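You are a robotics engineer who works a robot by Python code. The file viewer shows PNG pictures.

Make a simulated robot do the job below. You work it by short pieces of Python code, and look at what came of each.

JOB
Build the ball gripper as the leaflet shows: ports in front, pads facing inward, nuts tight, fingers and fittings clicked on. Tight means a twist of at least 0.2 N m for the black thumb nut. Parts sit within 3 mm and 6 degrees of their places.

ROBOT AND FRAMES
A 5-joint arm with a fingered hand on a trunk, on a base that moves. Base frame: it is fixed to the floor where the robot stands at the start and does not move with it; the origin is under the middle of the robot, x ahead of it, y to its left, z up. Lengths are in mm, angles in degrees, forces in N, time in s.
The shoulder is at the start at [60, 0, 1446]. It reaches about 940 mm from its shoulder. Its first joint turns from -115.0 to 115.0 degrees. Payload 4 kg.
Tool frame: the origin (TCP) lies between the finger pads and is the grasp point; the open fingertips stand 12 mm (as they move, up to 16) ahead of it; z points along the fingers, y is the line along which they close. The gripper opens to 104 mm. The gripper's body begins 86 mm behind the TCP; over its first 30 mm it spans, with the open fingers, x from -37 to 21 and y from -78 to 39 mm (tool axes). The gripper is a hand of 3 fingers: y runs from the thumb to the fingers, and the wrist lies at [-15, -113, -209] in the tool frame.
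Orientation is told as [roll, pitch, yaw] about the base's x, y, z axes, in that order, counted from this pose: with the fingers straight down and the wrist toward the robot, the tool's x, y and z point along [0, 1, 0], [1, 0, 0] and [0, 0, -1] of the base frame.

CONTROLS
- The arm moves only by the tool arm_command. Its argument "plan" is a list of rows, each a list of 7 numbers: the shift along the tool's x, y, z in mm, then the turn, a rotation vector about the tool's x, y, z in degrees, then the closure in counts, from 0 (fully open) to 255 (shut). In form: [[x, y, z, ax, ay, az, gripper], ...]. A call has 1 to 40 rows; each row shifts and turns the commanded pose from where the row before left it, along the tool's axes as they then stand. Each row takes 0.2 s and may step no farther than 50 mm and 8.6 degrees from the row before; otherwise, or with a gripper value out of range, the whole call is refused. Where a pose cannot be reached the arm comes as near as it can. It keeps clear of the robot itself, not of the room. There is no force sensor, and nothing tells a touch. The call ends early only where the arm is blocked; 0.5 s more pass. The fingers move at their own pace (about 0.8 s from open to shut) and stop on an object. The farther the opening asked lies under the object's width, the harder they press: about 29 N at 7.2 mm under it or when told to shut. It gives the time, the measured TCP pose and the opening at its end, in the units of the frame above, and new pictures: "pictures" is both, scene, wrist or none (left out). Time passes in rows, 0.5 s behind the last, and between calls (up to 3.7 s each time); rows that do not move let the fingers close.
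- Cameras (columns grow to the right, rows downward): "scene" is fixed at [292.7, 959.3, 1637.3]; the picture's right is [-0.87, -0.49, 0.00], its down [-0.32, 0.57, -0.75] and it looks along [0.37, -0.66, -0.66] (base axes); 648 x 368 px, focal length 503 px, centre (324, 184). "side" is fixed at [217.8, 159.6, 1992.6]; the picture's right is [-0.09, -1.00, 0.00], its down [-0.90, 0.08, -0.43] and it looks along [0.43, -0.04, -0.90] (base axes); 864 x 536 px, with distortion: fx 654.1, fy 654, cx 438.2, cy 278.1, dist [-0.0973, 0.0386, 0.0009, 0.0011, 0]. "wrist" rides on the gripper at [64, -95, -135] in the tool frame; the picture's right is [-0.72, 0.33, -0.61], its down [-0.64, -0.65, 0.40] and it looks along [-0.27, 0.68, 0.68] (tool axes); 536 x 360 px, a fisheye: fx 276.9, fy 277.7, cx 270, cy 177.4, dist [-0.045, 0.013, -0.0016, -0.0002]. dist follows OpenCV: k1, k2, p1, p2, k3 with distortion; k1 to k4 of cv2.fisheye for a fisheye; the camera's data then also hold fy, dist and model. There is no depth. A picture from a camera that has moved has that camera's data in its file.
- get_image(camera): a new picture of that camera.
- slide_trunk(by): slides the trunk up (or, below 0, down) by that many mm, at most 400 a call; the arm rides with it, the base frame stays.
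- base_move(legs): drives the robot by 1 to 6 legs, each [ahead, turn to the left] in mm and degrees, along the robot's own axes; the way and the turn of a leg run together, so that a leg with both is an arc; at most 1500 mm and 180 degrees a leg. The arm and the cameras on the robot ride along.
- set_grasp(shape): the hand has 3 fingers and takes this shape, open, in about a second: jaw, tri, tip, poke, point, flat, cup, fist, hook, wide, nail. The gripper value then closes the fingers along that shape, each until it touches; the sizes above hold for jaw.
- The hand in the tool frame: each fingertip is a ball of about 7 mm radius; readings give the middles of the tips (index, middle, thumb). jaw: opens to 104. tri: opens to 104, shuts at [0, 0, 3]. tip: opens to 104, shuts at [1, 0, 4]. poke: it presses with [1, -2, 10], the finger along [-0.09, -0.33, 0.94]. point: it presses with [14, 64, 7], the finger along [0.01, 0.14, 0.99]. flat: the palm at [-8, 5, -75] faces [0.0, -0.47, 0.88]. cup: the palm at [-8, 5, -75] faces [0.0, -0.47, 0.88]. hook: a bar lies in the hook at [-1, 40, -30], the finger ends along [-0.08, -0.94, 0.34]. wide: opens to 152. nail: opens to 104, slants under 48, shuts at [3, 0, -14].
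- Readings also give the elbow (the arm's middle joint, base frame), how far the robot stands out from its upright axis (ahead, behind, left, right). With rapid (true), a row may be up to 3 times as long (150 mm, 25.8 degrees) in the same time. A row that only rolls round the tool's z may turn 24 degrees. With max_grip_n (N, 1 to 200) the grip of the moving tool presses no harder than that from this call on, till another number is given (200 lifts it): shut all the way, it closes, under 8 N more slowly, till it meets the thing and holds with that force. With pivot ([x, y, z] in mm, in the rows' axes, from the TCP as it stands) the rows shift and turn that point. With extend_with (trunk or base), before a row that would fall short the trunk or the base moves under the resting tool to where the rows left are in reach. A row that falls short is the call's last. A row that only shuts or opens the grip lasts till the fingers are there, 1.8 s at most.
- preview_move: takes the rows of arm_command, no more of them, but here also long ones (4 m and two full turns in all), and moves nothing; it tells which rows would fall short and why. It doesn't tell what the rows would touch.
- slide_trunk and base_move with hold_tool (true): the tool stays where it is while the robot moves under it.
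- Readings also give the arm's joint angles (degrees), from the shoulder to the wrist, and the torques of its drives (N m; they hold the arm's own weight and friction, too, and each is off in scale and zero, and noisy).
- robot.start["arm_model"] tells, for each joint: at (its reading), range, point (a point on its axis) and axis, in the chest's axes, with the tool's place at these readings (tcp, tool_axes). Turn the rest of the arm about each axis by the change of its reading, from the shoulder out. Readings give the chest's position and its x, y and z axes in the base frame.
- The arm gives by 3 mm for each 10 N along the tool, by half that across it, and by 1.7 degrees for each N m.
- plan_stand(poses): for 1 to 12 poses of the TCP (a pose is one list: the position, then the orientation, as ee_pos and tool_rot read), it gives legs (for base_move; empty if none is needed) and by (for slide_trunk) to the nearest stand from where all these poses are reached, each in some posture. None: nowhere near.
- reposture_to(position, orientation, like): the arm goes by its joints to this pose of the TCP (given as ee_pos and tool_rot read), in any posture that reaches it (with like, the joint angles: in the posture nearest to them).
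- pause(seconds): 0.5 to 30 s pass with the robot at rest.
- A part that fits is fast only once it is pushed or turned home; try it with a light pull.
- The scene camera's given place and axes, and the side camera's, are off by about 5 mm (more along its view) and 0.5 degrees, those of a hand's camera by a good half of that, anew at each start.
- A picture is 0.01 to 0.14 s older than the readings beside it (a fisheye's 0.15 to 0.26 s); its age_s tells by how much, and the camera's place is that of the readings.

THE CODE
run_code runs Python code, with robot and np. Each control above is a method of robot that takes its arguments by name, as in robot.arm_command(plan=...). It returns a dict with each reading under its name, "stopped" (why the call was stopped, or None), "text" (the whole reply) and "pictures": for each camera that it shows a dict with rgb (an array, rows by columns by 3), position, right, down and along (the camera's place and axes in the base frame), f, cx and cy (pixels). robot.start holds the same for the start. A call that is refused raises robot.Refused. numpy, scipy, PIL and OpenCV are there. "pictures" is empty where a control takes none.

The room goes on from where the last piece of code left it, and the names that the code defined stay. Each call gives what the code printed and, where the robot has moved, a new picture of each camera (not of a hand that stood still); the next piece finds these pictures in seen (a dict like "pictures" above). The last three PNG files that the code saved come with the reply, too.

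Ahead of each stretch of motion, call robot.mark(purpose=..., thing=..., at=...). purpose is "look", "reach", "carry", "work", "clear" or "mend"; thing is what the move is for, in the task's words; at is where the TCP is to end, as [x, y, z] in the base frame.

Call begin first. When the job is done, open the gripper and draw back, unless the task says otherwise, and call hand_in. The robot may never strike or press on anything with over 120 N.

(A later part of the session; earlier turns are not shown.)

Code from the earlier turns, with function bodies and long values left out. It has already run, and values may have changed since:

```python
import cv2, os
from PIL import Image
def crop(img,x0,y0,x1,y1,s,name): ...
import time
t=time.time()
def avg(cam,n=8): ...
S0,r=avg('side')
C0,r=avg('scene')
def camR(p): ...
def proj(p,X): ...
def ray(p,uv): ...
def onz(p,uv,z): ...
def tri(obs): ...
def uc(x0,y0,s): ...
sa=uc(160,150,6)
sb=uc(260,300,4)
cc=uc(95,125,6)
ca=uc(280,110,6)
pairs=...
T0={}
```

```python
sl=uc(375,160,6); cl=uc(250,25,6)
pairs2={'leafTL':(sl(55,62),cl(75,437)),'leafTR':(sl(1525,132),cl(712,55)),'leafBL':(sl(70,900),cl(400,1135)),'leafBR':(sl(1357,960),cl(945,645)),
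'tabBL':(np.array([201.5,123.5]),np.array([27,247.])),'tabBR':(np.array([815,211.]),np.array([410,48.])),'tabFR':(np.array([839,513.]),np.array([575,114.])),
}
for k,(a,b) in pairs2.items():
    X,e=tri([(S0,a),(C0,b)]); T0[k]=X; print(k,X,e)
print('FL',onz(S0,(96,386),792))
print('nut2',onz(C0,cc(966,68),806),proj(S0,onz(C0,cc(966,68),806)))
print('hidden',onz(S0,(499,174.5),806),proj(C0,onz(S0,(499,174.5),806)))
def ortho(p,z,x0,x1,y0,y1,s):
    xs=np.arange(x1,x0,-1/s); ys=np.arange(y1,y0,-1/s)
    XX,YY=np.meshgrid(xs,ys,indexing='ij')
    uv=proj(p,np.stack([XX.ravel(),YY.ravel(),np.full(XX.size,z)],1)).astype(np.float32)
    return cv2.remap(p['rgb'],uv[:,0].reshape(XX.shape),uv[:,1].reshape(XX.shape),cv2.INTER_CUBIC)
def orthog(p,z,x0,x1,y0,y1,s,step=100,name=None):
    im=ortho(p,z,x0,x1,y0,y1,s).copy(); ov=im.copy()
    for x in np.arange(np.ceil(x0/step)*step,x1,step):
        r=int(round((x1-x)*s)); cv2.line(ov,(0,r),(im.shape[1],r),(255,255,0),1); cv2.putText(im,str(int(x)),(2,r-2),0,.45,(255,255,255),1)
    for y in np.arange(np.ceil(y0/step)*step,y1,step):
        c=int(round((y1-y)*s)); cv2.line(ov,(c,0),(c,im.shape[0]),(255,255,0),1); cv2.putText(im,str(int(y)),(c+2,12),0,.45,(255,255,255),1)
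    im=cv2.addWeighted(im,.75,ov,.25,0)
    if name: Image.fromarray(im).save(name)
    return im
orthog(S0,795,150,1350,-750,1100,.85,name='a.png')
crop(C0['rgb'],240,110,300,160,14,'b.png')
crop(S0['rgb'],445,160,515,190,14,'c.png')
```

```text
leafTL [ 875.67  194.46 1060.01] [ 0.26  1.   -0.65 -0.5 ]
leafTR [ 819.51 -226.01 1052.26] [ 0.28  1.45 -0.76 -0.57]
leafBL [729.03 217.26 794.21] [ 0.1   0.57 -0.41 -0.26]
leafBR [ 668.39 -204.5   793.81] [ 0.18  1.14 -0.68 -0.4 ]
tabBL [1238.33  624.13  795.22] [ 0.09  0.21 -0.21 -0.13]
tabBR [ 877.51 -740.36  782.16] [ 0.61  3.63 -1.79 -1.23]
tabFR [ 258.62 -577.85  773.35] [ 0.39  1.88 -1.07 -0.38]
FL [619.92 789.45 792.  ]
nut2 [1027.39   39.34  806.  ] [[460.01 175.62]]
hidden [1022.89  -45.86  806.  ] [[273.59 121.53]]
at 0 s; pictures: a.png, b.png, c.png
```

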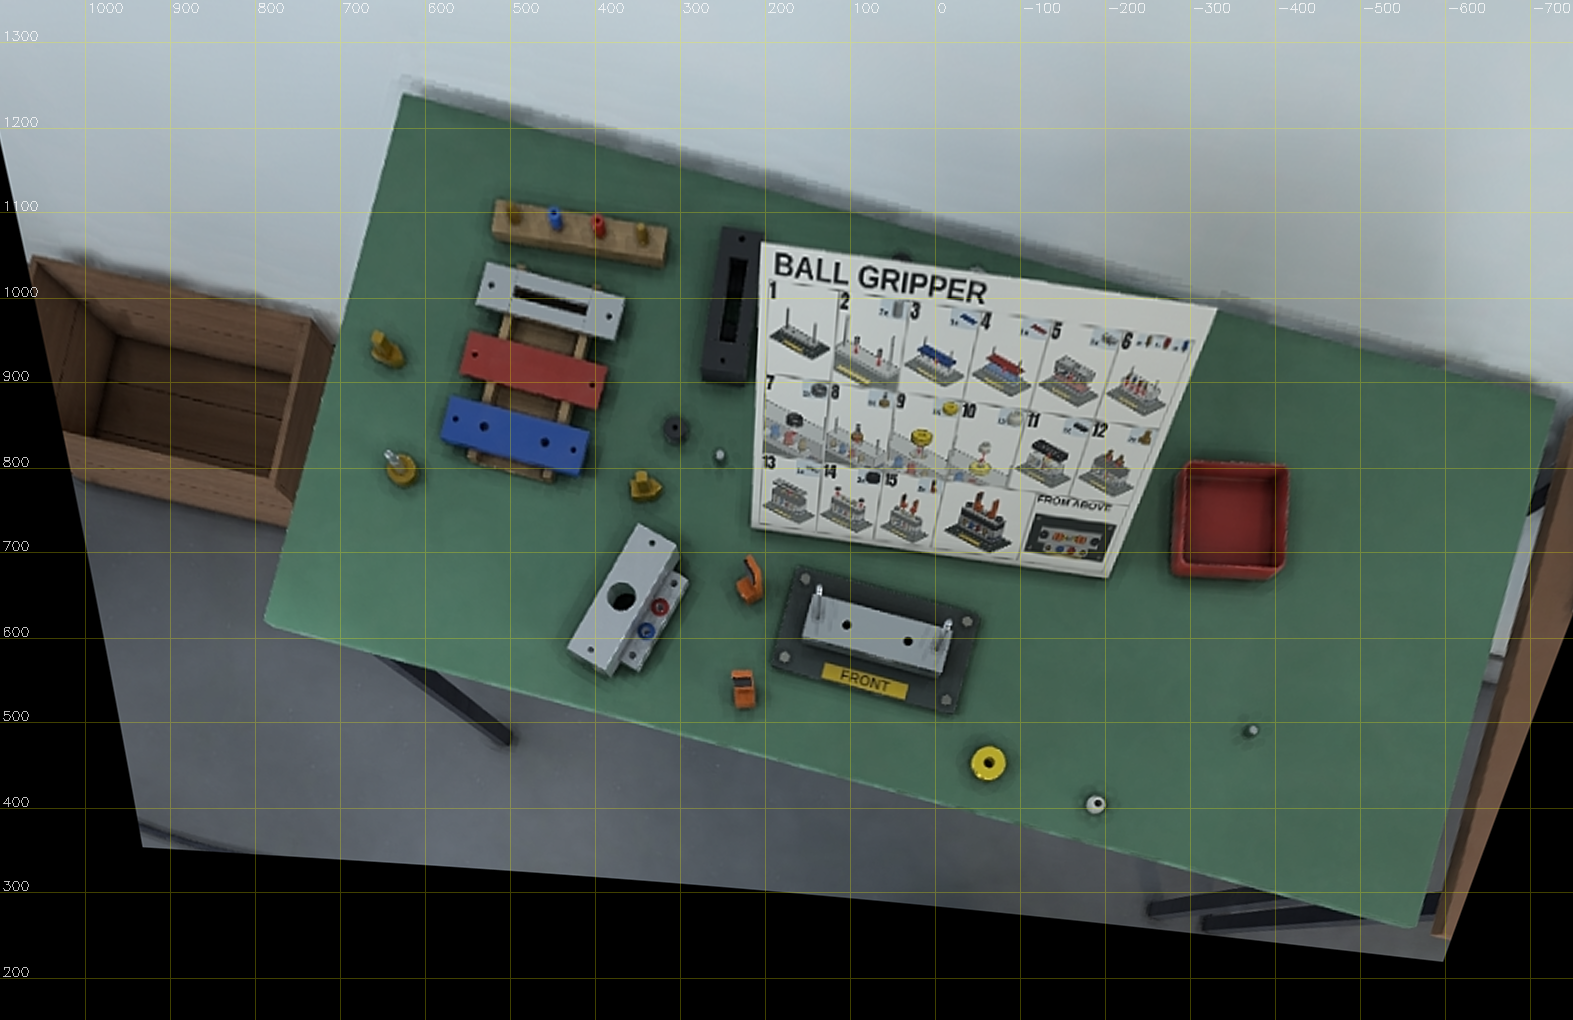

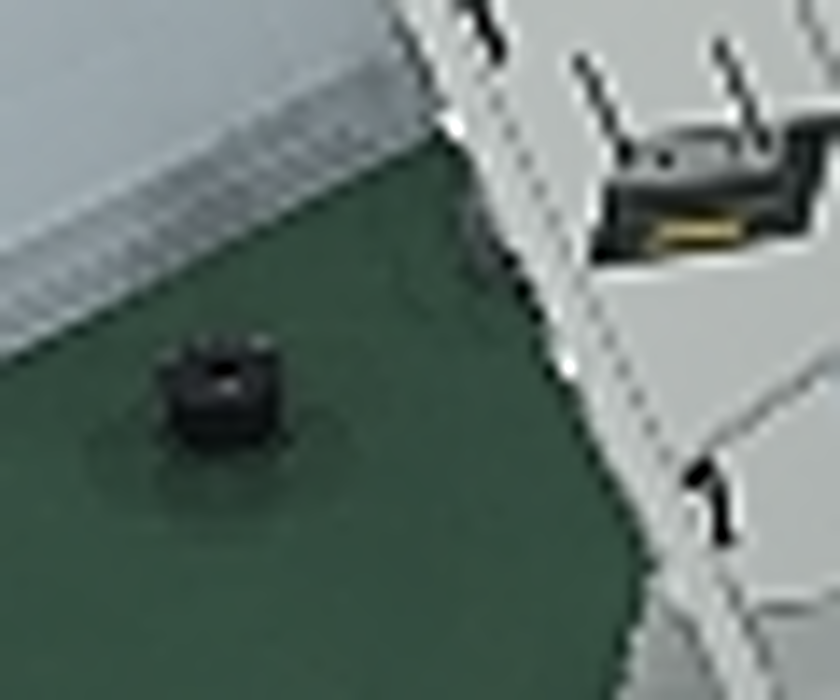

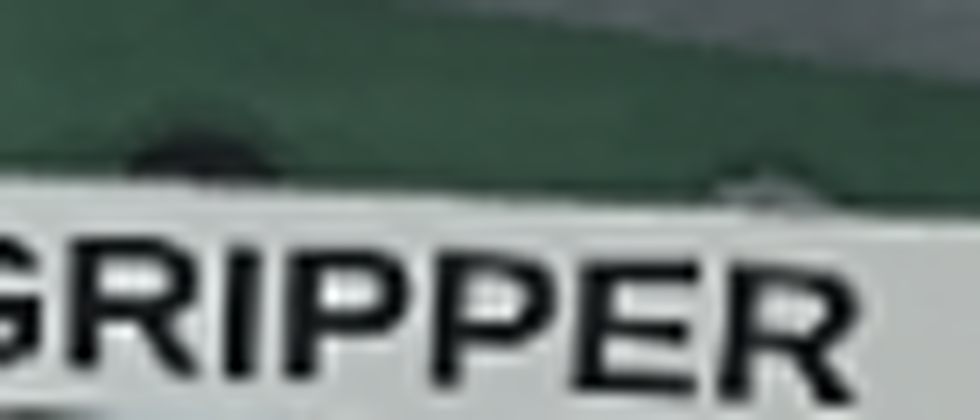

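```python
g=lambda im,ga=0.6:(255*(im/255.)**ga).astype(np.uint8)
crop(g(C0['rgb']),440,40,648,368,4,'a.png')
W0,r=avg('wrist',4)
crop(g(W0['rgb'],.7),0,0,536,360,3,'b.png')
print(proj(C0,[[0,0,0],[0,0,300],[286,0,200],[286,326,200],[0,0,800],[0,0,1200],[0,0,1446],[140.8,273.1,955.1]]))
print([m for m in dir(robot) if not m.startswith('_')])
```

```text
[[551.36 428.67]
 [583.3  381.91]
 [475.3  355.28]
 [440.41 451.58]
 [662.57 265.86]
 [772.2  105.38]
 [883.64 -57.75]
 [602.26 284.97]]
['Refused', 'start']
at 0 s; pictures: a.png, b.png
```

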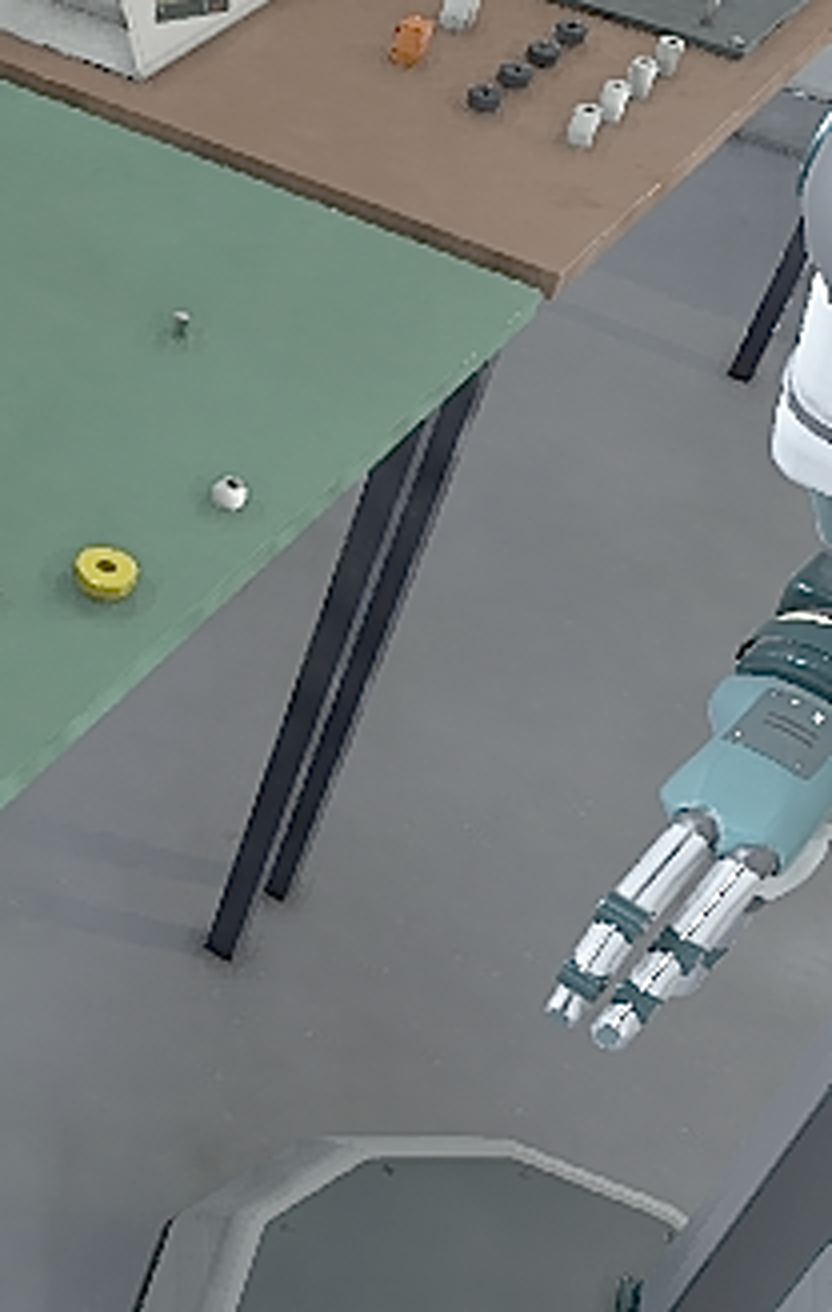

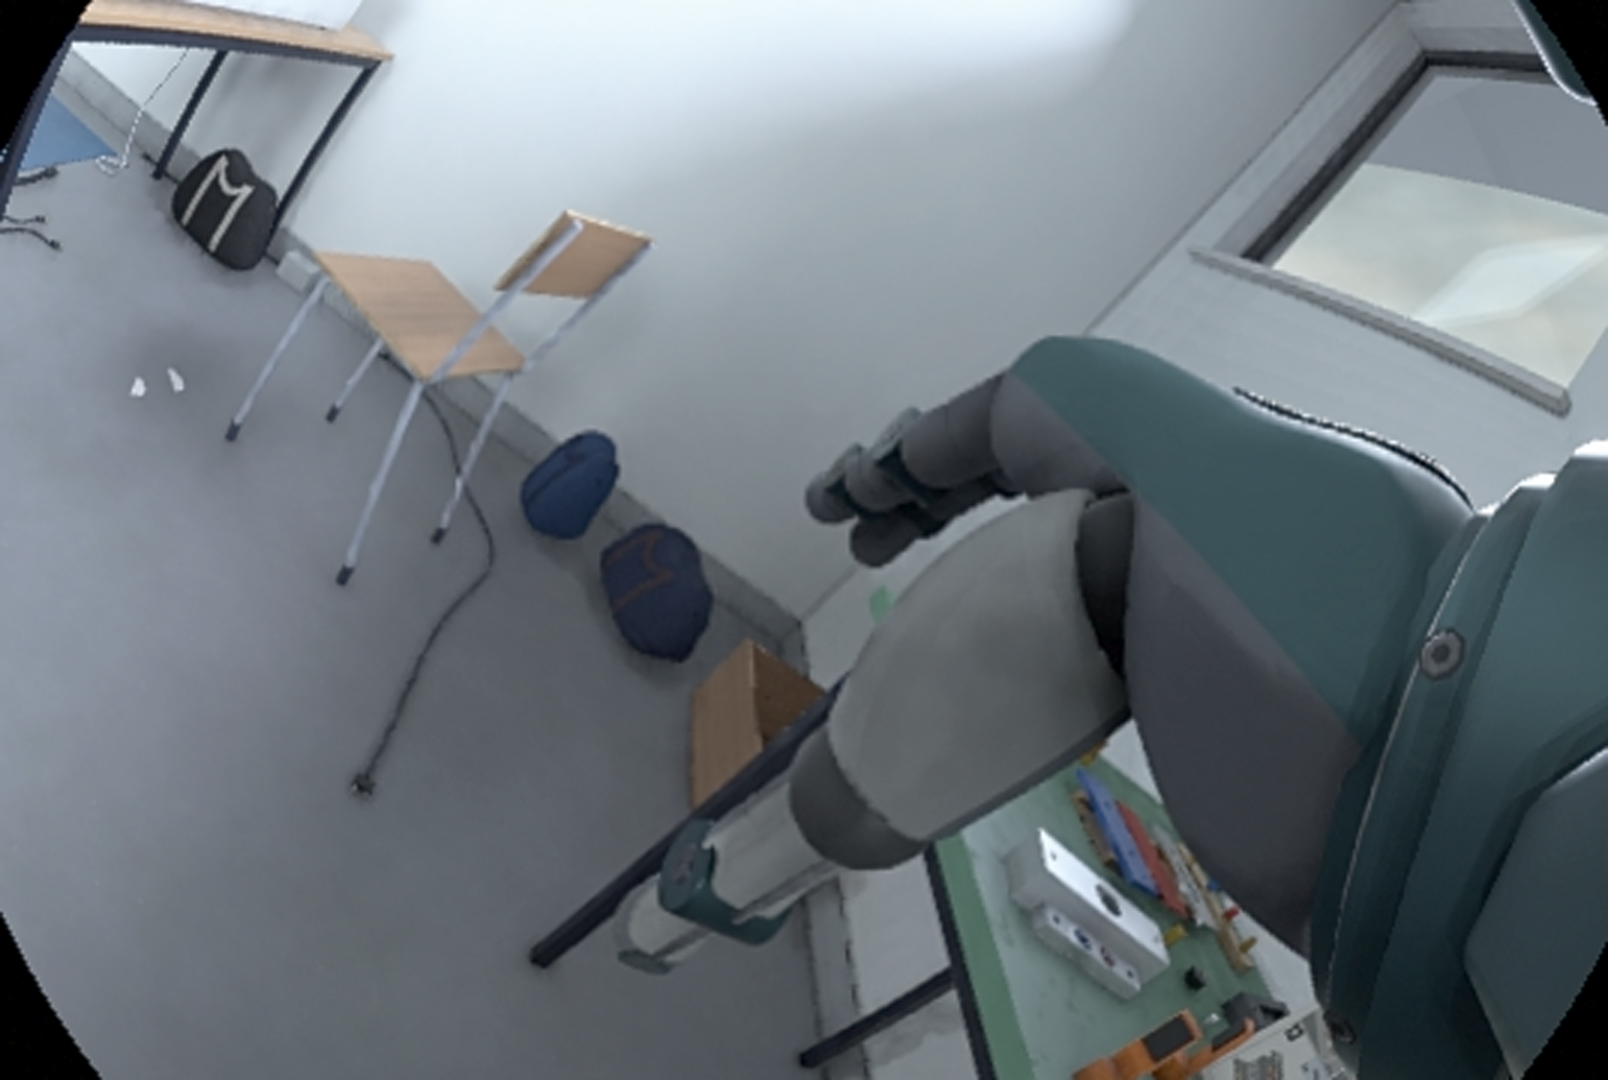

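```python
lib = r'''
import numpy as np, cv2, pickle, time
from PIL import Image
from scipy.spatial.transform import Rotation as Rot
from scipy.optimize import least_squares, minimize
D=np.pi/180
R0=np.array([[0,1,0],[1,0,0],[0,0,-1.]]).T
def rpy2R(r): return Rot.from_euler('xyz',r,degrees=True).as_matrix()@R0
def R2rpy(R): return Rot.from_matrix(R@R0.T).as_euler('xyz',degrees=True)
def Rv(v): return Rot.from_rotvec(np.array(v,float)).as_matrix()
def Rz(a): return Rv([0,0,a*D])
def Ry(a): return Rv([0,a*D,0])
def Rx(a): return Rv([a*D,0,0])
def unit(v): v=np.array(v,float); return v/np.linalg.norm(v)
def wrap(a): return (a+180)%360-180
'''
exec(lib)
am=robot.start['arm_model']; TA=np.array(am['tool_axes']).T
print(rpy2R(robot.start['tool_rot']),TA)
pt=np.array(am['point']); ax=np.array(am['axis']); q0=np.array(am['at'])
U,_,Vt=np.linalg.svd(TA); TA=U@Vt
print('wrist in tool',TA.T@(pt[5]-am['tcp']), TA.T@(pt[6]-am['tcp']),'axis',TA.T@ax[6]*100, np.degrees(np.arccos((TA.T@unit(ax[6]))[2])))
def fk(q):
    R=np.eye(3); t=np.zeros(3); pts=[]
    for i in range(7):
        pts.append(R@pt[i]+t)
        if np.linalg.norm(ax[i])==0: continue
        Ri=Rv(unit(ax[i])*(q[i]-q0[i])*D); ti=pt[i]-Ri@pt[i]
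        t=R@ti+t; R=R@Ri
    return R@am['tcp']+t,R@TA,np.array(pts)
p,R,pts=fk(np.zeros(7)); print(p,R,pts)
print('leg',onz(S0,(238,448),0),onz(C0,(495,277),0),onz(C0,(509,262),0), onz(S0,(672,522),0))
print('crate',onz(S0,(118,331),0),onz(S0,(116,308),300))
for uv in [(608,358),(647,311),(647,335)]:
    print([onz(C0,uv,z)[:2] for z in (250,350,500,700)])
for uv in [(475,367),(483,345),(520,325),(568,325),(610,345)]:
    print(uv,[onz(C0,uv,z)[:2] for z in (200,250,300,350)])
r=robot.preview_move(plan=[[0,0,-20,0,0,0,0]]); print(r['text'])
r=robot.preview_move(plan=[[0,0,0,0,0,8,0]]); print(r['text'])
r=robot.preview_move(plan=[[0,0,0,0,0,2,0]]); print(r['text'])
r=robot.preview_move(plan=[[0,0,0,0,0,1,0]]); print(r)
```

```text
[[-0.93  0.33  0.14]
 [ 0.35  0.81  0.46]
 [ 0.04  0.48 -0.88]] [[-0.93  0.33  0.14]
 [ 0.35  0.81  0.46]
 [ 0.04  0.48 -0.88]]
wrist in tool [ -15.16 -113.51 -209.16] [ -15.12  -71.4  -153.3 ] axis [ 0.01 60.18 79.87] 36.99816693610729
[ 95.21  14.57 929.54] [[-0.  -0.8  0.6]
 [ 1.  -0.  -0. ]
 [ 0.   0.6  0.8]] [[ 60.    -0.3  -99.9 ]
 [ 60.02  -0.31   0.1 ]
 [ 60.07  -0.38 101.95]
 [ 97.4   -0.36 339.5 ]
 [ 60.02  -0.41 453.02]
 [ 59.99  -0.52 694.19]
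 [ 59.98  -0.5  764.14]]
leg [652.57 733.22   0.  ] [ 316.03 -517.34    0.  ] [ 285.46 -625.15    0.  ] [ 321.73 -535.15    0.  ]
crate [1070.7 1153.7    0. ] [1014.43 1018.66  300.  ]
[array([ -64.64, -152.14]), array([-38.88, -72.02]), array([-0.25, 48.15]), array([ 51.27, 208.38])]
[array([-156.28, -394.19]), array([-123.91, -296.63]), array([ -75.37, -150.28]), array([-10.64,  44.84])]
[array([-161.97, -296.06]), array([-129.2 , -205.57]), array([-80.04, -69.84]), array([-14.49, 111.14])]
(475, 367) [array([275.43,  39.18]), array([276.03,  71.19]), array([276.63, 103.2 ]), array([277.23, 135.21])]
(483, 345) [array([274.97, -47.15]), array([275.58, -12.14]), array([276.2 ,  22.87]), array([276.82,  57.88])]
(520, 325) [array([ 189.07, -179.  ]), array([ 192.68, -139.4 ]), array([196.28, -99.8 ]), array([199.89, -60.2 ])]
(568, 325) [array([  51.11, -255.97]), array([  59.51, -213.69]), array([  67.92, -171.41]), array([  76.32, -129.14])]
(610, 345) [array([ -77.88, -244.  ]), array([ -64.99, -202.14]), array([ -52.09, -160.28]), array([ -39.2 , -118.42])]
would fall short: row 1 (row 1: the arm would meet the robot's body; short by 14.0 mm and 0.0 degrees; no clear posture reaches the last pose from here; with extend_with the robot looks for a place from which the rows are in reach)
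fingertips at the last pose, as now bent (base frame): [[151.0, 314.0, 999.0], [167.0, 310.0, 998.0], [118.0, 216.0, 944.0]]
would fall short: row 1 (row 1: joint 4 at its end (1 is at the shoulder); short by 1.0 mm and 7.0 degrees; no clear posture reaches the last pose from here; with extend_with the robot looks for a place from which the rows are in reach)
fingertips at the last pose, as now bent (base frame): [[161.0, 321.0, 981.0], [177.0, 314.0, 979.0], [113.0, 229.0, 927.0]]
every row is in reach
fingertips at the last pose, as now bent (base frame): [[156.0, 323.0, 981.0], [172.0, 318.0, 980.0], [119.0, 226.0, 926.0]]
{'stopped': None, 'text': 'every row is in reach\nfingertips at the last pose, as now bent (base frame): [[155.0, 323.0, 981.0], [171.0, 318.0, 980.0], [120.0, 226.0, 926.0]]', 'every row is in reach': '', 'fingertips at the last pose, as now bent (base frame)': [[155.0, 323.0, 981.0], [171.0, 318.0, 980.0], [120.0, 226.0, 926.0]], 'pictures': {}}
at 0 s; pictures: scene, wrist, side
```

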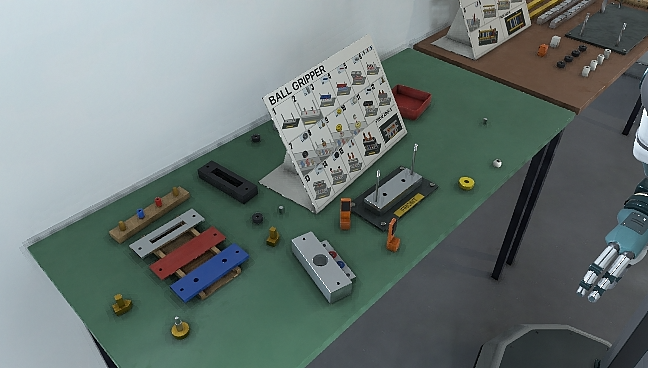

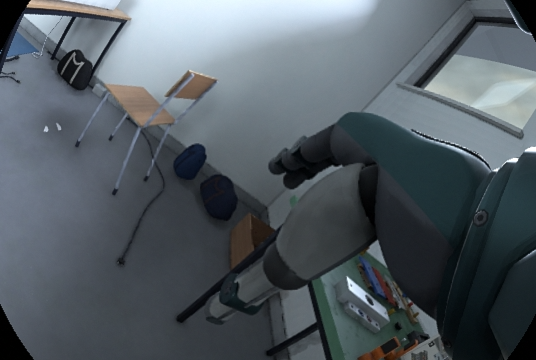

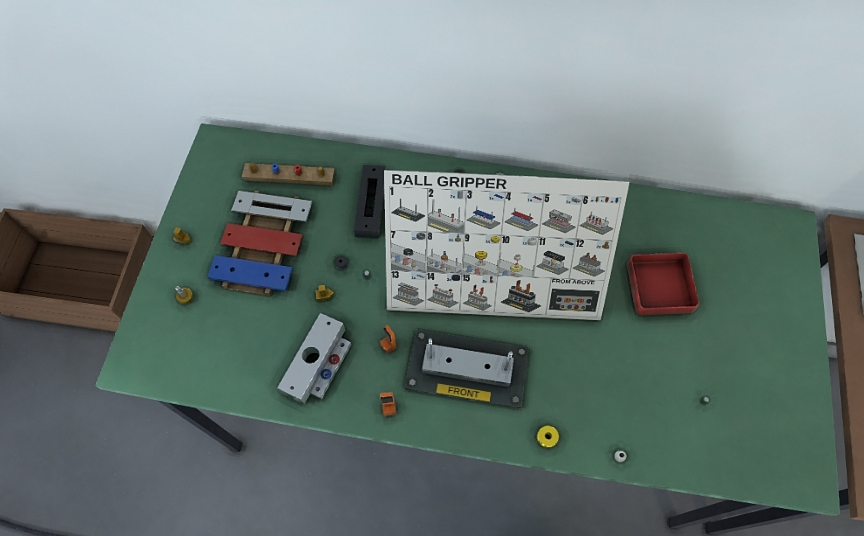

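```python
lib2 = r'''
from scipy.interpolate import CubicSpline, PchipInterpolator
RZERO=np.array([[0,1,0],[-np.cos(37*D),0,np.sin(37*D)],[np.sin(37*D),0,np.cos(37*D)]]).T
TW=np.array([15.16,113.5,209.2]); AX=np.array([0,np.sin(37*D),np.cos(37*D)])
TY=-14.9
UU=np.array([np.cos(TY*D),np.sin(TY*D),0]); VV=np.array([-np.sin(TY*D),np.cos(TY*D),0]); ZZ=np.array([0,0,1.])
def uvz(p): p=np.array(p,float); return np.array([p@UU,p@VV,p[2]])
def W(u,v,z=0): return u*UU+v*VV+z*ZZ
def Rarm(al,ph): return Ry(180-al)@Rz(ph)@RZERO
def orient(S,p,al,ph):
    Ra=Rarm(al,ph); o=Ra@TW; d=np.array(p[:2])-S[:2]
    psi=np.arctan2(d[1],d[0])-np.arcsin(o[1]/np.linalg.norm(d))
    return Rz(psi/D)@Ra, psi/D
def decomp(S,p,R):
    w=p-R@TW; psi=np.arctan2(w[1]-S[1],w[0]-S[0])/D
    Ra=Rz(-psi)@R; a=Ra@AX; al=np.arctan2(a[0],-a[2])/D
    M=Ry(al-180)@Ra@RZERO.T; ph=np.arctan2(M[1,0]-M[0,1],M[0,0]+M[1,1])/D
    return al,ph,psi,np.arcsin(a[1])/D
def alph_from_up(down_tool,flip=False):
    # down_tool: the world's down direction in tool axes
    d=RZERO@unit(down_tool); al=np.arccos(np.clip(d[2],-1,1))/D
    ph=-np.arctan2(d[1],d[0])/D
    return (-al,wrap(ph+180)) if flip else (al,ph)
def tb(tau,beta=0,flip=False):
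    # tau>0: hand leans to tool +x (left), tips point right; beta>0: fingers lower than thumb
    return alph_from_up([-np.sin(tau*D)*np.cos(beta*D),np.sin(beta*D),np.cos(tau*D)*np.cos(beta*D)],flip)
L1=np.hypot(37.4,339.4);L2=np.hypot(37.4,354.7);O1=np.arctan2(37.4,339.4)/D;O2=np.arctan2(-37.4,354.7)/D
def ik(S,head,p,al,ph):
    R,psi=orient(S,p,al,ph); w=p-R@TW; r=np.hypot(*(w[:2]-S[:2])); h=w[2]-S[2]; d=np.hypot(r,h)
    c=(d*d-L1**2-L2**2)/(2*L1*L2)
    if c>1: return None
    e=np.arccos(c); a1=np.arctan2(r,h)-np.arctan2(L2*np.sin(e),L1+L2*np.cos(e))
    q2=a1/D-O1; q4=(a1+e)/D-O2-q2; q6=180-al-q2-q4
    el=S+L1*np.array([np.sin(a1)*np.cos(psi*D),np.sin(a1)*np.sin(psi*D),np.cos(a1)])
    return dict(q=np.array([-wrap(psi-head),q2,q4,q6,ph]),R=R,w=w,el=el,psi=psi,d=d)
class ST: pass
st=ST(); LOG=[]; PICS=[]
def upd(r,cmd=None):
    st.r=r; st.p=np.array(r['ee_pos'],float); st.R=rpy2R(r['tool_rot'])
    ca=np.array(r['chest axes']); st.head=np.arctan2(ca[0,1],ca[0,0])/D
    st.chest=np.array(r['chest position'],float); st.S=st.chest+ca.T@np.array([60,-0.3,0.1])
    st.tips=np.array(r['fingertips'],float); st.gap=r['finger_gap']; st.tq=np.array(r['joint torques']); st.q=np.array(r['joint angles'])
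    if cmd is not None: st.cp,st.cR=cmd
    LOG.append(dict({k:v for k,v in r.items() if k!='pictures'},cp=st.cp.copy(),cR=st.cR.copy()))
def show():
    e=st.p-st.cp; er=Rot.from_matrix(st.R@st.cR.T).as_rotvec()/D
    print('t %.1f stop=%s p'%(st.r['clock'],st.r['stopped']),st.p,'uvz',uvz(st.p),'err(uvz)',uvz(e),'erot',uvz(er),'gap',st.gap)
    print('   al,ph,psi,off',np.array(decomp(st.S,st.p,st.R)),'S',uvz(st.S),'head %.1f'%st.head,'q',st.q[[0,1,3,5,6]],'tq',st.tq[[0,1,3,5,6]],'tips',st.tips.tolist())
def torows(poses,grips,p=None,R=None):
    p=st.cp if p is None else p; R=st.cR if R is None else R; rows=[]
    for (p2,R2),g in zip(poses,grips):
        rows.append([float(x) for x in list(R.T@(p2-p))+list(Rot.from_matrix(R.T@R2).as_rotvec()/D)]+[float(np.clip(g,0,255))]); p,R=p2,R2
    return rows
def cur():
    al,ph,_,_=decomp(st.S,st.cp,st.cR); return np.r_[st.cp,al,ph]
def path(wps,v=38,w=6.5,blend=40,vend=None,ease=True,start=None,S=None):
    # wps: list of (p, al, ph); corners are rounded; returns 5-vectors, one a row
    S=st.S if S is None else S
    K=[cur() if start is None else np.array(start,float)]+[np.r_[np.array(a[0],float),a[1],a[2]] for a in wps]
    bl=[blend]*len(K) if np.isscalar(blend) else [0]+list(blend)+[0]
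    ln=lambda a,b:max(np.linalg.norm(a[:3]-b[:3]),5*np.linalg.norm(a[3:]-b[3:]),1e-6)
    pts=[K[0]]
    for i in range(1,len(K)-1):
        a,b,c=K[i-1],K[i],K[i+1]; la,lc=ln(a,b),ln(b,c)
        A=b+(a-b)*min(bl[i]/la,.5 if i>1 else .9); C=b+(c-b)*min(bl[i]/lc,.5 if i<len(K)-2 else .9)
        pts+=list(np.linspace(pts[-1],A,40)[1:])
        pts+=[(1-t)**2*A+2*t*(1-t)*b+t*t*C for t in np.linspace(0,1,25)[1:]]
    pts+=list(np.linspace(pts[-1],K[-1],40)[1:]); pts=np.array(pts)
    Rs=Rot.from_matrix([orient(S,k[:3],k[3],k[4])[0] for k in pts])
    ds=np.maximum(np.linalg.norm(np.diff(pts[:,:3],axis=0),axis=1)/v,(Rs[:-1].inv()*Rs[1:]).magnitude()/D/w)+1e-9
    s=np.r_[0,np.cumsum(ds)]; T=s[-1]
    n=max(1,int(np.ceil(T)))
    wt=np.ones(n)
    if ease and T>1:
        n=max(2,int(np.ceil(T+1.4)))
        while True:
            i=np.arange(n); wt=np.minimum(1,np.minimum((i+1)/2.2,(n-i)/3.2))
            if wt.sum()>=T: break
            n+=1
    ss=np.cumsum(wt)/wt.sum()*T
    return np.stack([np.interp(ss,s,pts[:,j]) for j in range(5)],1)
def poses_of(K,S=None):
    S=st.S if S is None else S
    return [(k[:3].copy(),orient(S,k[:3],k[3],k[4])[0]) for k in K]
def run(K,g=None,preview=False,quiet=False,**kw):
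    n=len(K)
    gr=[st.g]*n if g is None else ([g]*n if np.isscalar(g) else list(g))
    P=poses_of(K)
    if preview:
        rows=torows(P,gr)
        if n>40:
            idx=sorted(set(np.linspace(0,n-1,40).round().astype(int))); rows=torows([P[i] for i in idx],[gr[i] for i in idx])
        r=robot.preview_move(plan=rows); print(n,'rows:',r['text'].split('\n')[0]); return r
    for i in range(0,n,40):
        rows=torows(P[i:i+40],gr[i:i+40])
        r=robot.arm_command(plan=rows,pictures='none',**kw); st.g=gr[i:i+40][-1]
        upd(r,P[i:i+40][-1])
        if r['stopped']:
            print('STOPPED',r['text']); st.cp,st.cR=st.p.copy(),st.R.copy(); break
    if not quiet: show()
    return r
def grip(g,n=1,**kw):
    r=robot.arm_command(plan=[[0,0,0,0,0,0,float(g)]]*n,pictures='none',**kw); st.g=g; upd(r); show(); return r
def G(mm): return float(np.clip(255*(1-mm/104.),0,255))
def snap(tag,cams=('wrist','scene','side'),n=2):
    out={}
    for c in cams:
        p,_=avg(c,n); p['tag']=tag; p['cam']=c; p['tp']=st.p.copy(); p['tR']=st.R.copy(); p['cp']=st.cp.copy(); p['cR']=st.cR.copy(); p['tips']=st.tips.copy(); p['id']=len(PICS); p['S']=st.S.copy()
        PICS.append(p); out[c]=p
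    SN[tag]=out
    pickle.dump(out,open('snap_%s.pkl'%tag,'wb'))
    return out
SN={}
def mark(purpose,thing,at): robot.mark(purpose=purpose,thing=thing,at=[round(float(x),1) for x in at])
'''
exec(lib2); open('lib2.py','w').write(lib+lib2)
st.g=0
upd(robot.start,(np.array(am['tcp'])+np.array(robot.start['chest position']),TA)); show()
print(ik(st.S,0,st.p,65.6,2.5))
for tau in (0,10,20,30,45):
    al,ph=tb(tau); Ra=Rarm(al,ph); print(tau,al,ph,Ra[:,1],Ra[:,2],np.degrees(np.arctan2(Ra[1,1],Ra[0,1])))
print(tb(0,10),Rarm(*tb(0,10)))
K=path([([330,260,975],50,0),([480,60,975],37,0)],blend=120)
print(K); run(K,preview=True)
```

```text
t 0.0 stop=None p [140.8 273.1 955.1] uvz [ 65.84 300.12 955.1 ] err(uvz) [ 0.38  0.52 -0.5 ] erot [-0.06 -0.1  -0.09] gap 103.6
   al,ph,psi,off [65.54  2.53 70.48 -0.26] S [  58.52   15.36 1445.9 ] head 0.0 q [ -70.3  100.8  128.1 -114.5    2.5] tq [ -0.45 -11.11   3.28  -0.94   0.1 ] tips [[6.6, 58.2, 2.4], [-11.2, 59.3, 4.5], [-0.4, -58.9, 2.2]]
{'q': array([ -70.27,  100.78,  128.  , -114.38,    2.5 ]), 'R': array([[-0.93,  0.33,  0.14],
       [ 0.35,  0.81,  0.46],
       [ 0.04,  0.48, -0.88]]), 'w': array([  88.95,   79.13, 1083.81]), 'el': array([ 170.7 ,  307.05, 1345.69]), 'psi': np.float64(70.26870718156894), 'd': np.float64(371.7701428418677)}
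0 37.0 -0.0 [ 1.  0. -0.] [-0.  0. -1.] 0.0
10 38.140149903322154 16.330161799964205 [ 0.97 -0.22 -0.  ] [ 0.04  0.17 -0.98] -12.97664670751632
20 41.36872851937085 31.165026538364096 [ 0.91 -0.41  0.  ] [ 0.14  0.31 -0.94] -24.412160665287168
30 46.240038195891856 43.81142526754453 [ 0.83 -0.55  0.  ] [ 0.28  0.42 -0.87] -33.56516544222206
45 55.61710952646371 58.95983913020287 [ 0.73 -0.68  0.  ] [ 0.48  0.52 -0.71] -43.178676401255004
(np.float64(26.999999999999996), np.float64(-0.0)) [[ 0.    0.98 -0.17]
 [ 1.    0.    0.  ]
 [ 0.   -0.17 -0.98]]
[[153.92 271.79 956.99  64.47   2.35]
 [182.27 269.89 959.89  62.14   1.97]
 [215.64 267.58 963.3   59.4    1.53]
 [250.34 262.64 966.64  56.54   1.09]
 [284.42 253.09 969.53  53.71   0.71]
 [316.8  238.73 971.86  51.01   0.41]
 [346.73 219.71 973.55  48.49   0.19]
 [373.63 196.56 974.58  46.2    0.06]
 [397.28 170.08 974.98  44.17   0.  ]
 [418.7  141.73 975.    42.31   0.  ]
 [440.02 113.3  975.    40.46   0.  ]
 [460.01  86.65 975.    38.73   0.  ]
 [473.34  68.88 975.    37.58   0.  ]
 [480.    60.   975.    37.     0.  ]]
14 rows: would fall short: row 1, 2, 3, 4, 5, 6, 7, 8, 9, 10, 11, 12, 13, 14 (row 1: the arm would meet the robot's body; short by 5.0 mm and 1.0 degrees; another posture of the arm reaches the last pose; with extend_with the robot looks for a place from which the rows are in reach)
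at 0 s; pictures: scene, wrist, side
```

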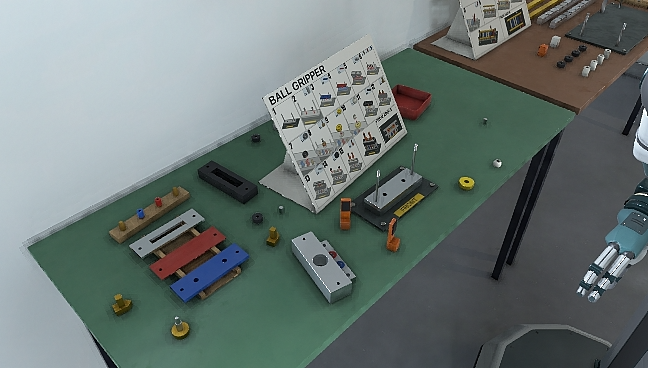

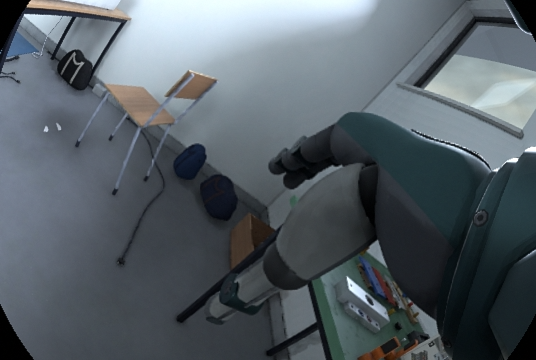

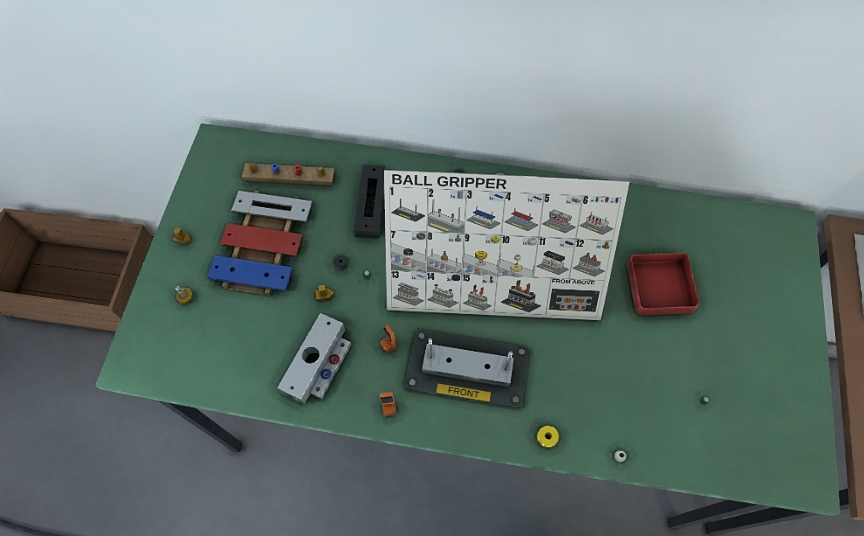

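```python
for w1 in ([230,350,955],[200,380,955]):
    K=path([(w1,58,1),([420,260,965],44,0),([500,40,965],37,0)],blend=100)
    print([ik(st.S,0,k[:3],k[3],k[4])['q'].round(0).tolist() for k in K[::3]]); run(K,preview=True)
```

```text
[[-69.0, 98.0, 128.0, -111.0, 2.0], [-57.0, 84.0, 125.0, -86.0, 1.0], [-42.0, 76.0, 123.0, -68.0, 0.0], [-27.0, 72.0, 121.0, -55.0, 0.0], [-12.0, 70.0, 120.0, -49.0, 0.0], [-3.0, 69.0, 117.0, -44.0, 0.0]]
16 rows: would fall short: row 2, 3, 4, 5, 6, 7, 8, 9, 10, 11, 12, 13, 14, 15, 16 (row 2: the arm would meet the robot's body; short by 31.0 mm and 3.0 degrees; another posture of the arm reaches the last pose; with extend_with the robot looks for a place from which the rows are in reach)
[[-70.0, 98.0, 128.0, -110.0, 2.0], [-62.0, 83.0, 124.0, -84.0, 1.0], [-47.0, 77.0, 123.0, -70.0, 0.0], [-32.0, 73.0, 121.0, -58.0, 0.0], [-17.0, 71.0, 120.0, -51.0, 0.0], [-5.0, 69.0, 118.0, -45.0, 0.0]]
17 rows: every row is in reach
at 0 s; pictures: scene, wrist, side
```

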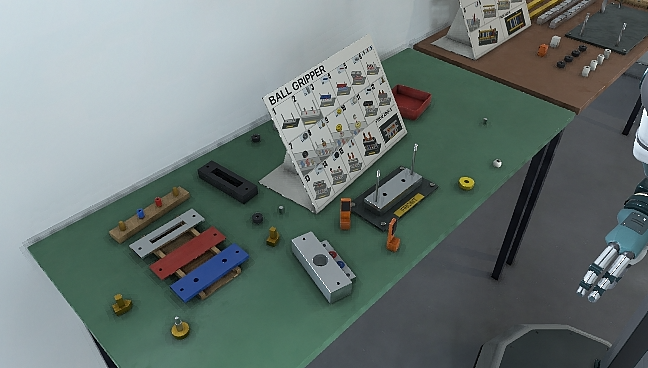

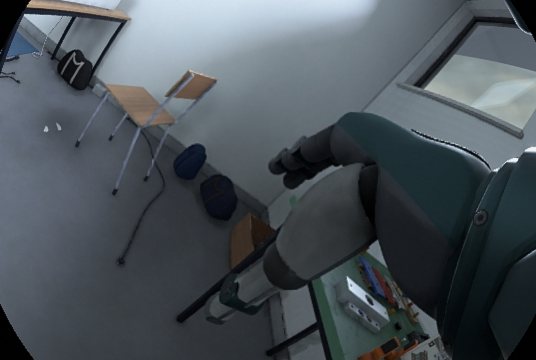

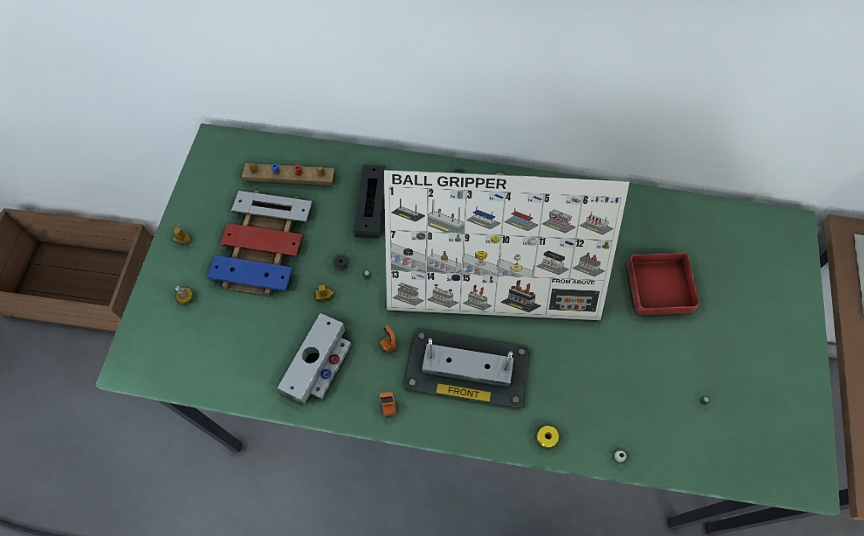

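```python
mark('reach','dowel pin',[488,-371,812])
r=robot.set_grasp(shape='tip'); upd(r); st.g=0; show()
K=path([([195,385,955],58,1),([440,250,965],43,0),([530,-50,945],37,0)],blend=100)
run(K,g=np.linspace(0,G(50),len(K)))
s=snap('a1')
crop(s['wrist']['rgb'],0,0,536,360,3,'a.png')
```

```text
t 0.9 stop=None p [140.8 273.  955.1] uvz [ 65.87 300.02 955.1 ] err(uvz) [ 0.41  0.42 -0.5 ] erot [-0.06 -0.1  -0.09] gap 103.0
   al,ph,psi,off [65.54  2.52 70.46 -0.24] S [  58.52   15.36 1445.9 ] head 0.0 q [ -70.3  100.8  128.1 -114.5    2.5] tq [ -0.38 -11.6    3.35  -0.87   0.06] tips [[1.0, 58.1, 2.8], [-9.1, -4.2, -41.9], [-0.4, -58.9, 2.2]]
t 5.4 stop=None p [528.5 -49.  946.7] uvz [523.33  88.54 946.7 ] err(uvz) [-1.71  0.58  1.7 ] erot [ 0.09  0.11 -0.01] gap 48.1
   al,ph,psi,off [36.9   0.17 -7.76 -0.  ] S [  58.72   15.   1445.89] head 0.0 q [  7.8  72.7 109.6 -39.2   0.2] tq [ -0.4  -16.25  -1.64  -0.66   0.05] tips [[0.4, 30.5, 4.0], [-8.9, -3.8, -46.6], [0.4, -30.7, 2.9]]
at 5 s; pictures: scene, wrist, side, a.png
```

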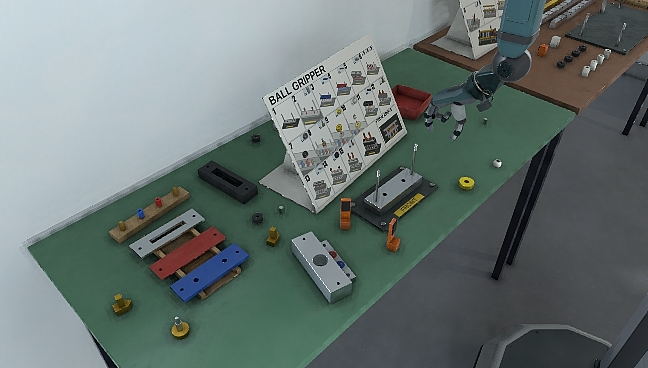

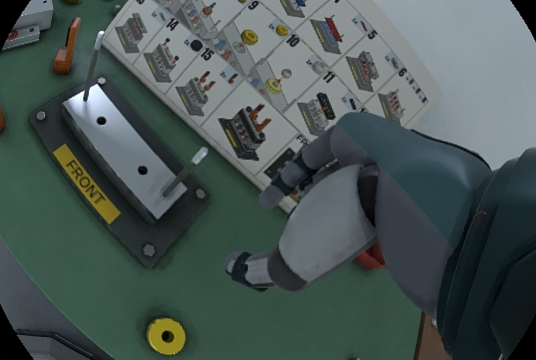

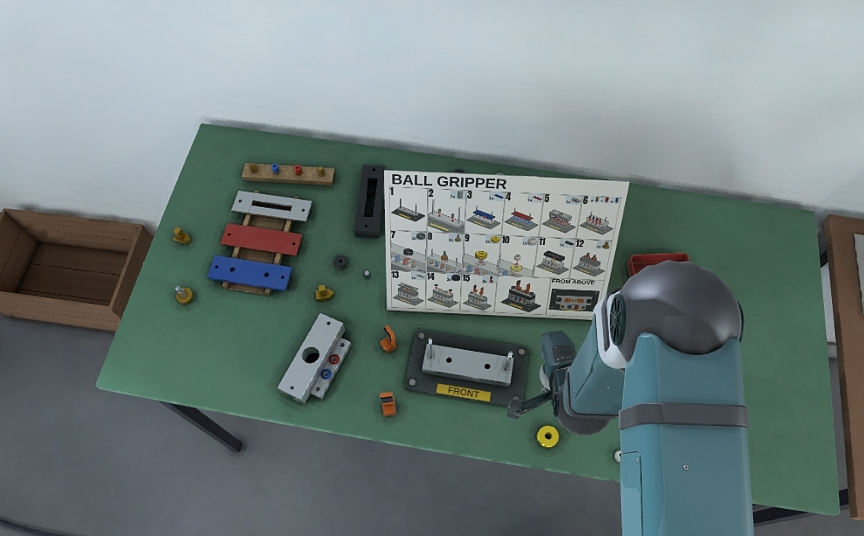

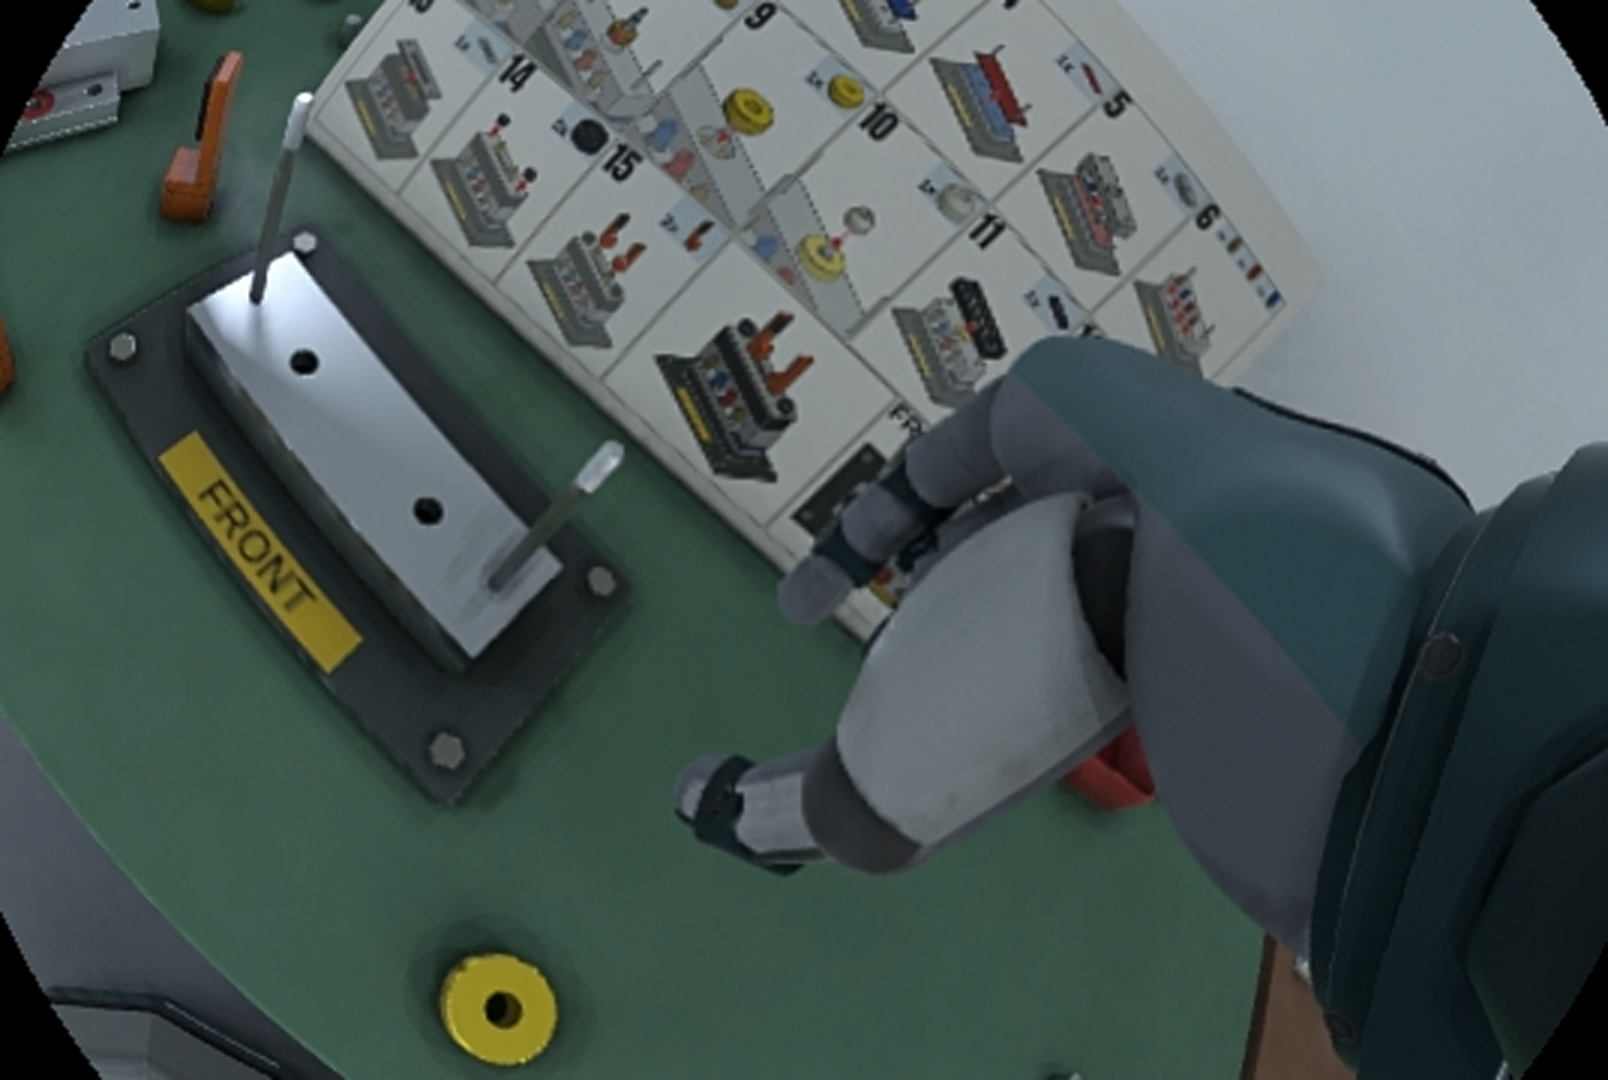

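```python
w=SN['a1']['wrist']
r=robot.get_image(camera='wrist'); print({k:v for k,v in r.items() if k!='pictures'}); print({k:v for k,v in r['pictures']['wrist'].items() if k!='rgb'})
for p,tp,tR in [(W0,np.array(robot.start['ee_pos']),rpy2R(robot.start['tool_rot'])),(w,w['tp'],w['tR'])]:
    print(tR.T@(p['position']-tp), (camR(p)@tR*100).ravel())
def overlay(p,pts,box=None,s=3,name='a.png',ga=1,lines=(),col=(255,0,255)):
    h,wd=p['rgb'].shape[:2]; x0,y0,x1,y1=box or (0,0,wd,h)
    x0,y0=max(0,int(x0)),max(0,int(y0)); x1,y1=min(wd,int(x1)),min(h,int(y1))
    im=cv2.resize(g(p['rgb'][y0:y1,x0:x1],ga),None,fx=s,fy=s,interpolation=cv2.INTER_CUBIC)
    f=lambda X:(proj(p,X)-[x0,y0]+.5)*s-.5
    if len(pts):
        for q in f(pts):
            if np.all(np.abs(q)<1e4): cv2.drawMarker(im,(int(round(q[0])),int(round(q[1]))),col,cv2.MARKER_CROSS,9,1)
    for L in lines:
        q=f(L)
        if np.all(np.abs(q)<1e4): cv2.polylines(im,[np.round(q*16).astype(np.int32)],False,col,1,cv2.LINE_AA,4)
    if name: Image.fromarray(im).save(name)
    return im
overlay(w,[T0[k] for k in T0]+[w['tp']+w['tR']@t for t in w['tips']])
crop(g(SN['a1']['scene']['rgb'],.7),410,0,560,150,7,'b.png')
crop(g(SN['a1']['side']['rgb'],.7),480,300,660,460,6,'c.png')
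```

```text
{'stopped': None, 'text': 'taken', 'taken': ''}
{'position': array([ 443.1,   28.5, 1081.6]), 'right': array([ 0.23, -0.76,  0.61]), 'down': array([-0.73, -0.54, -0.4 ]), 'along': array([ 0.64, -0.36, -0.68]), 'f': 276.9, 'cx': 270.0, 'cy': 177.4, 'fy': 277.7, 'dist': array([-0.04,  0.01, -0.  , -0.  ]), 'model': 'fisheye', 'age_s': 0.214}
[  65.57  -93.41 -136.06] [-71.99  32.72 -61.21 -64.1  -65.16  40.55 -26.62  68.43  67.88]
[  65.26  -95.48 -134.62] [-71.89  32.63 -61.37 -64.13 -65.19  40.46 -26.81  68.45  67.79]
at 5 s; pictures: a.png, b.png, c.png
```

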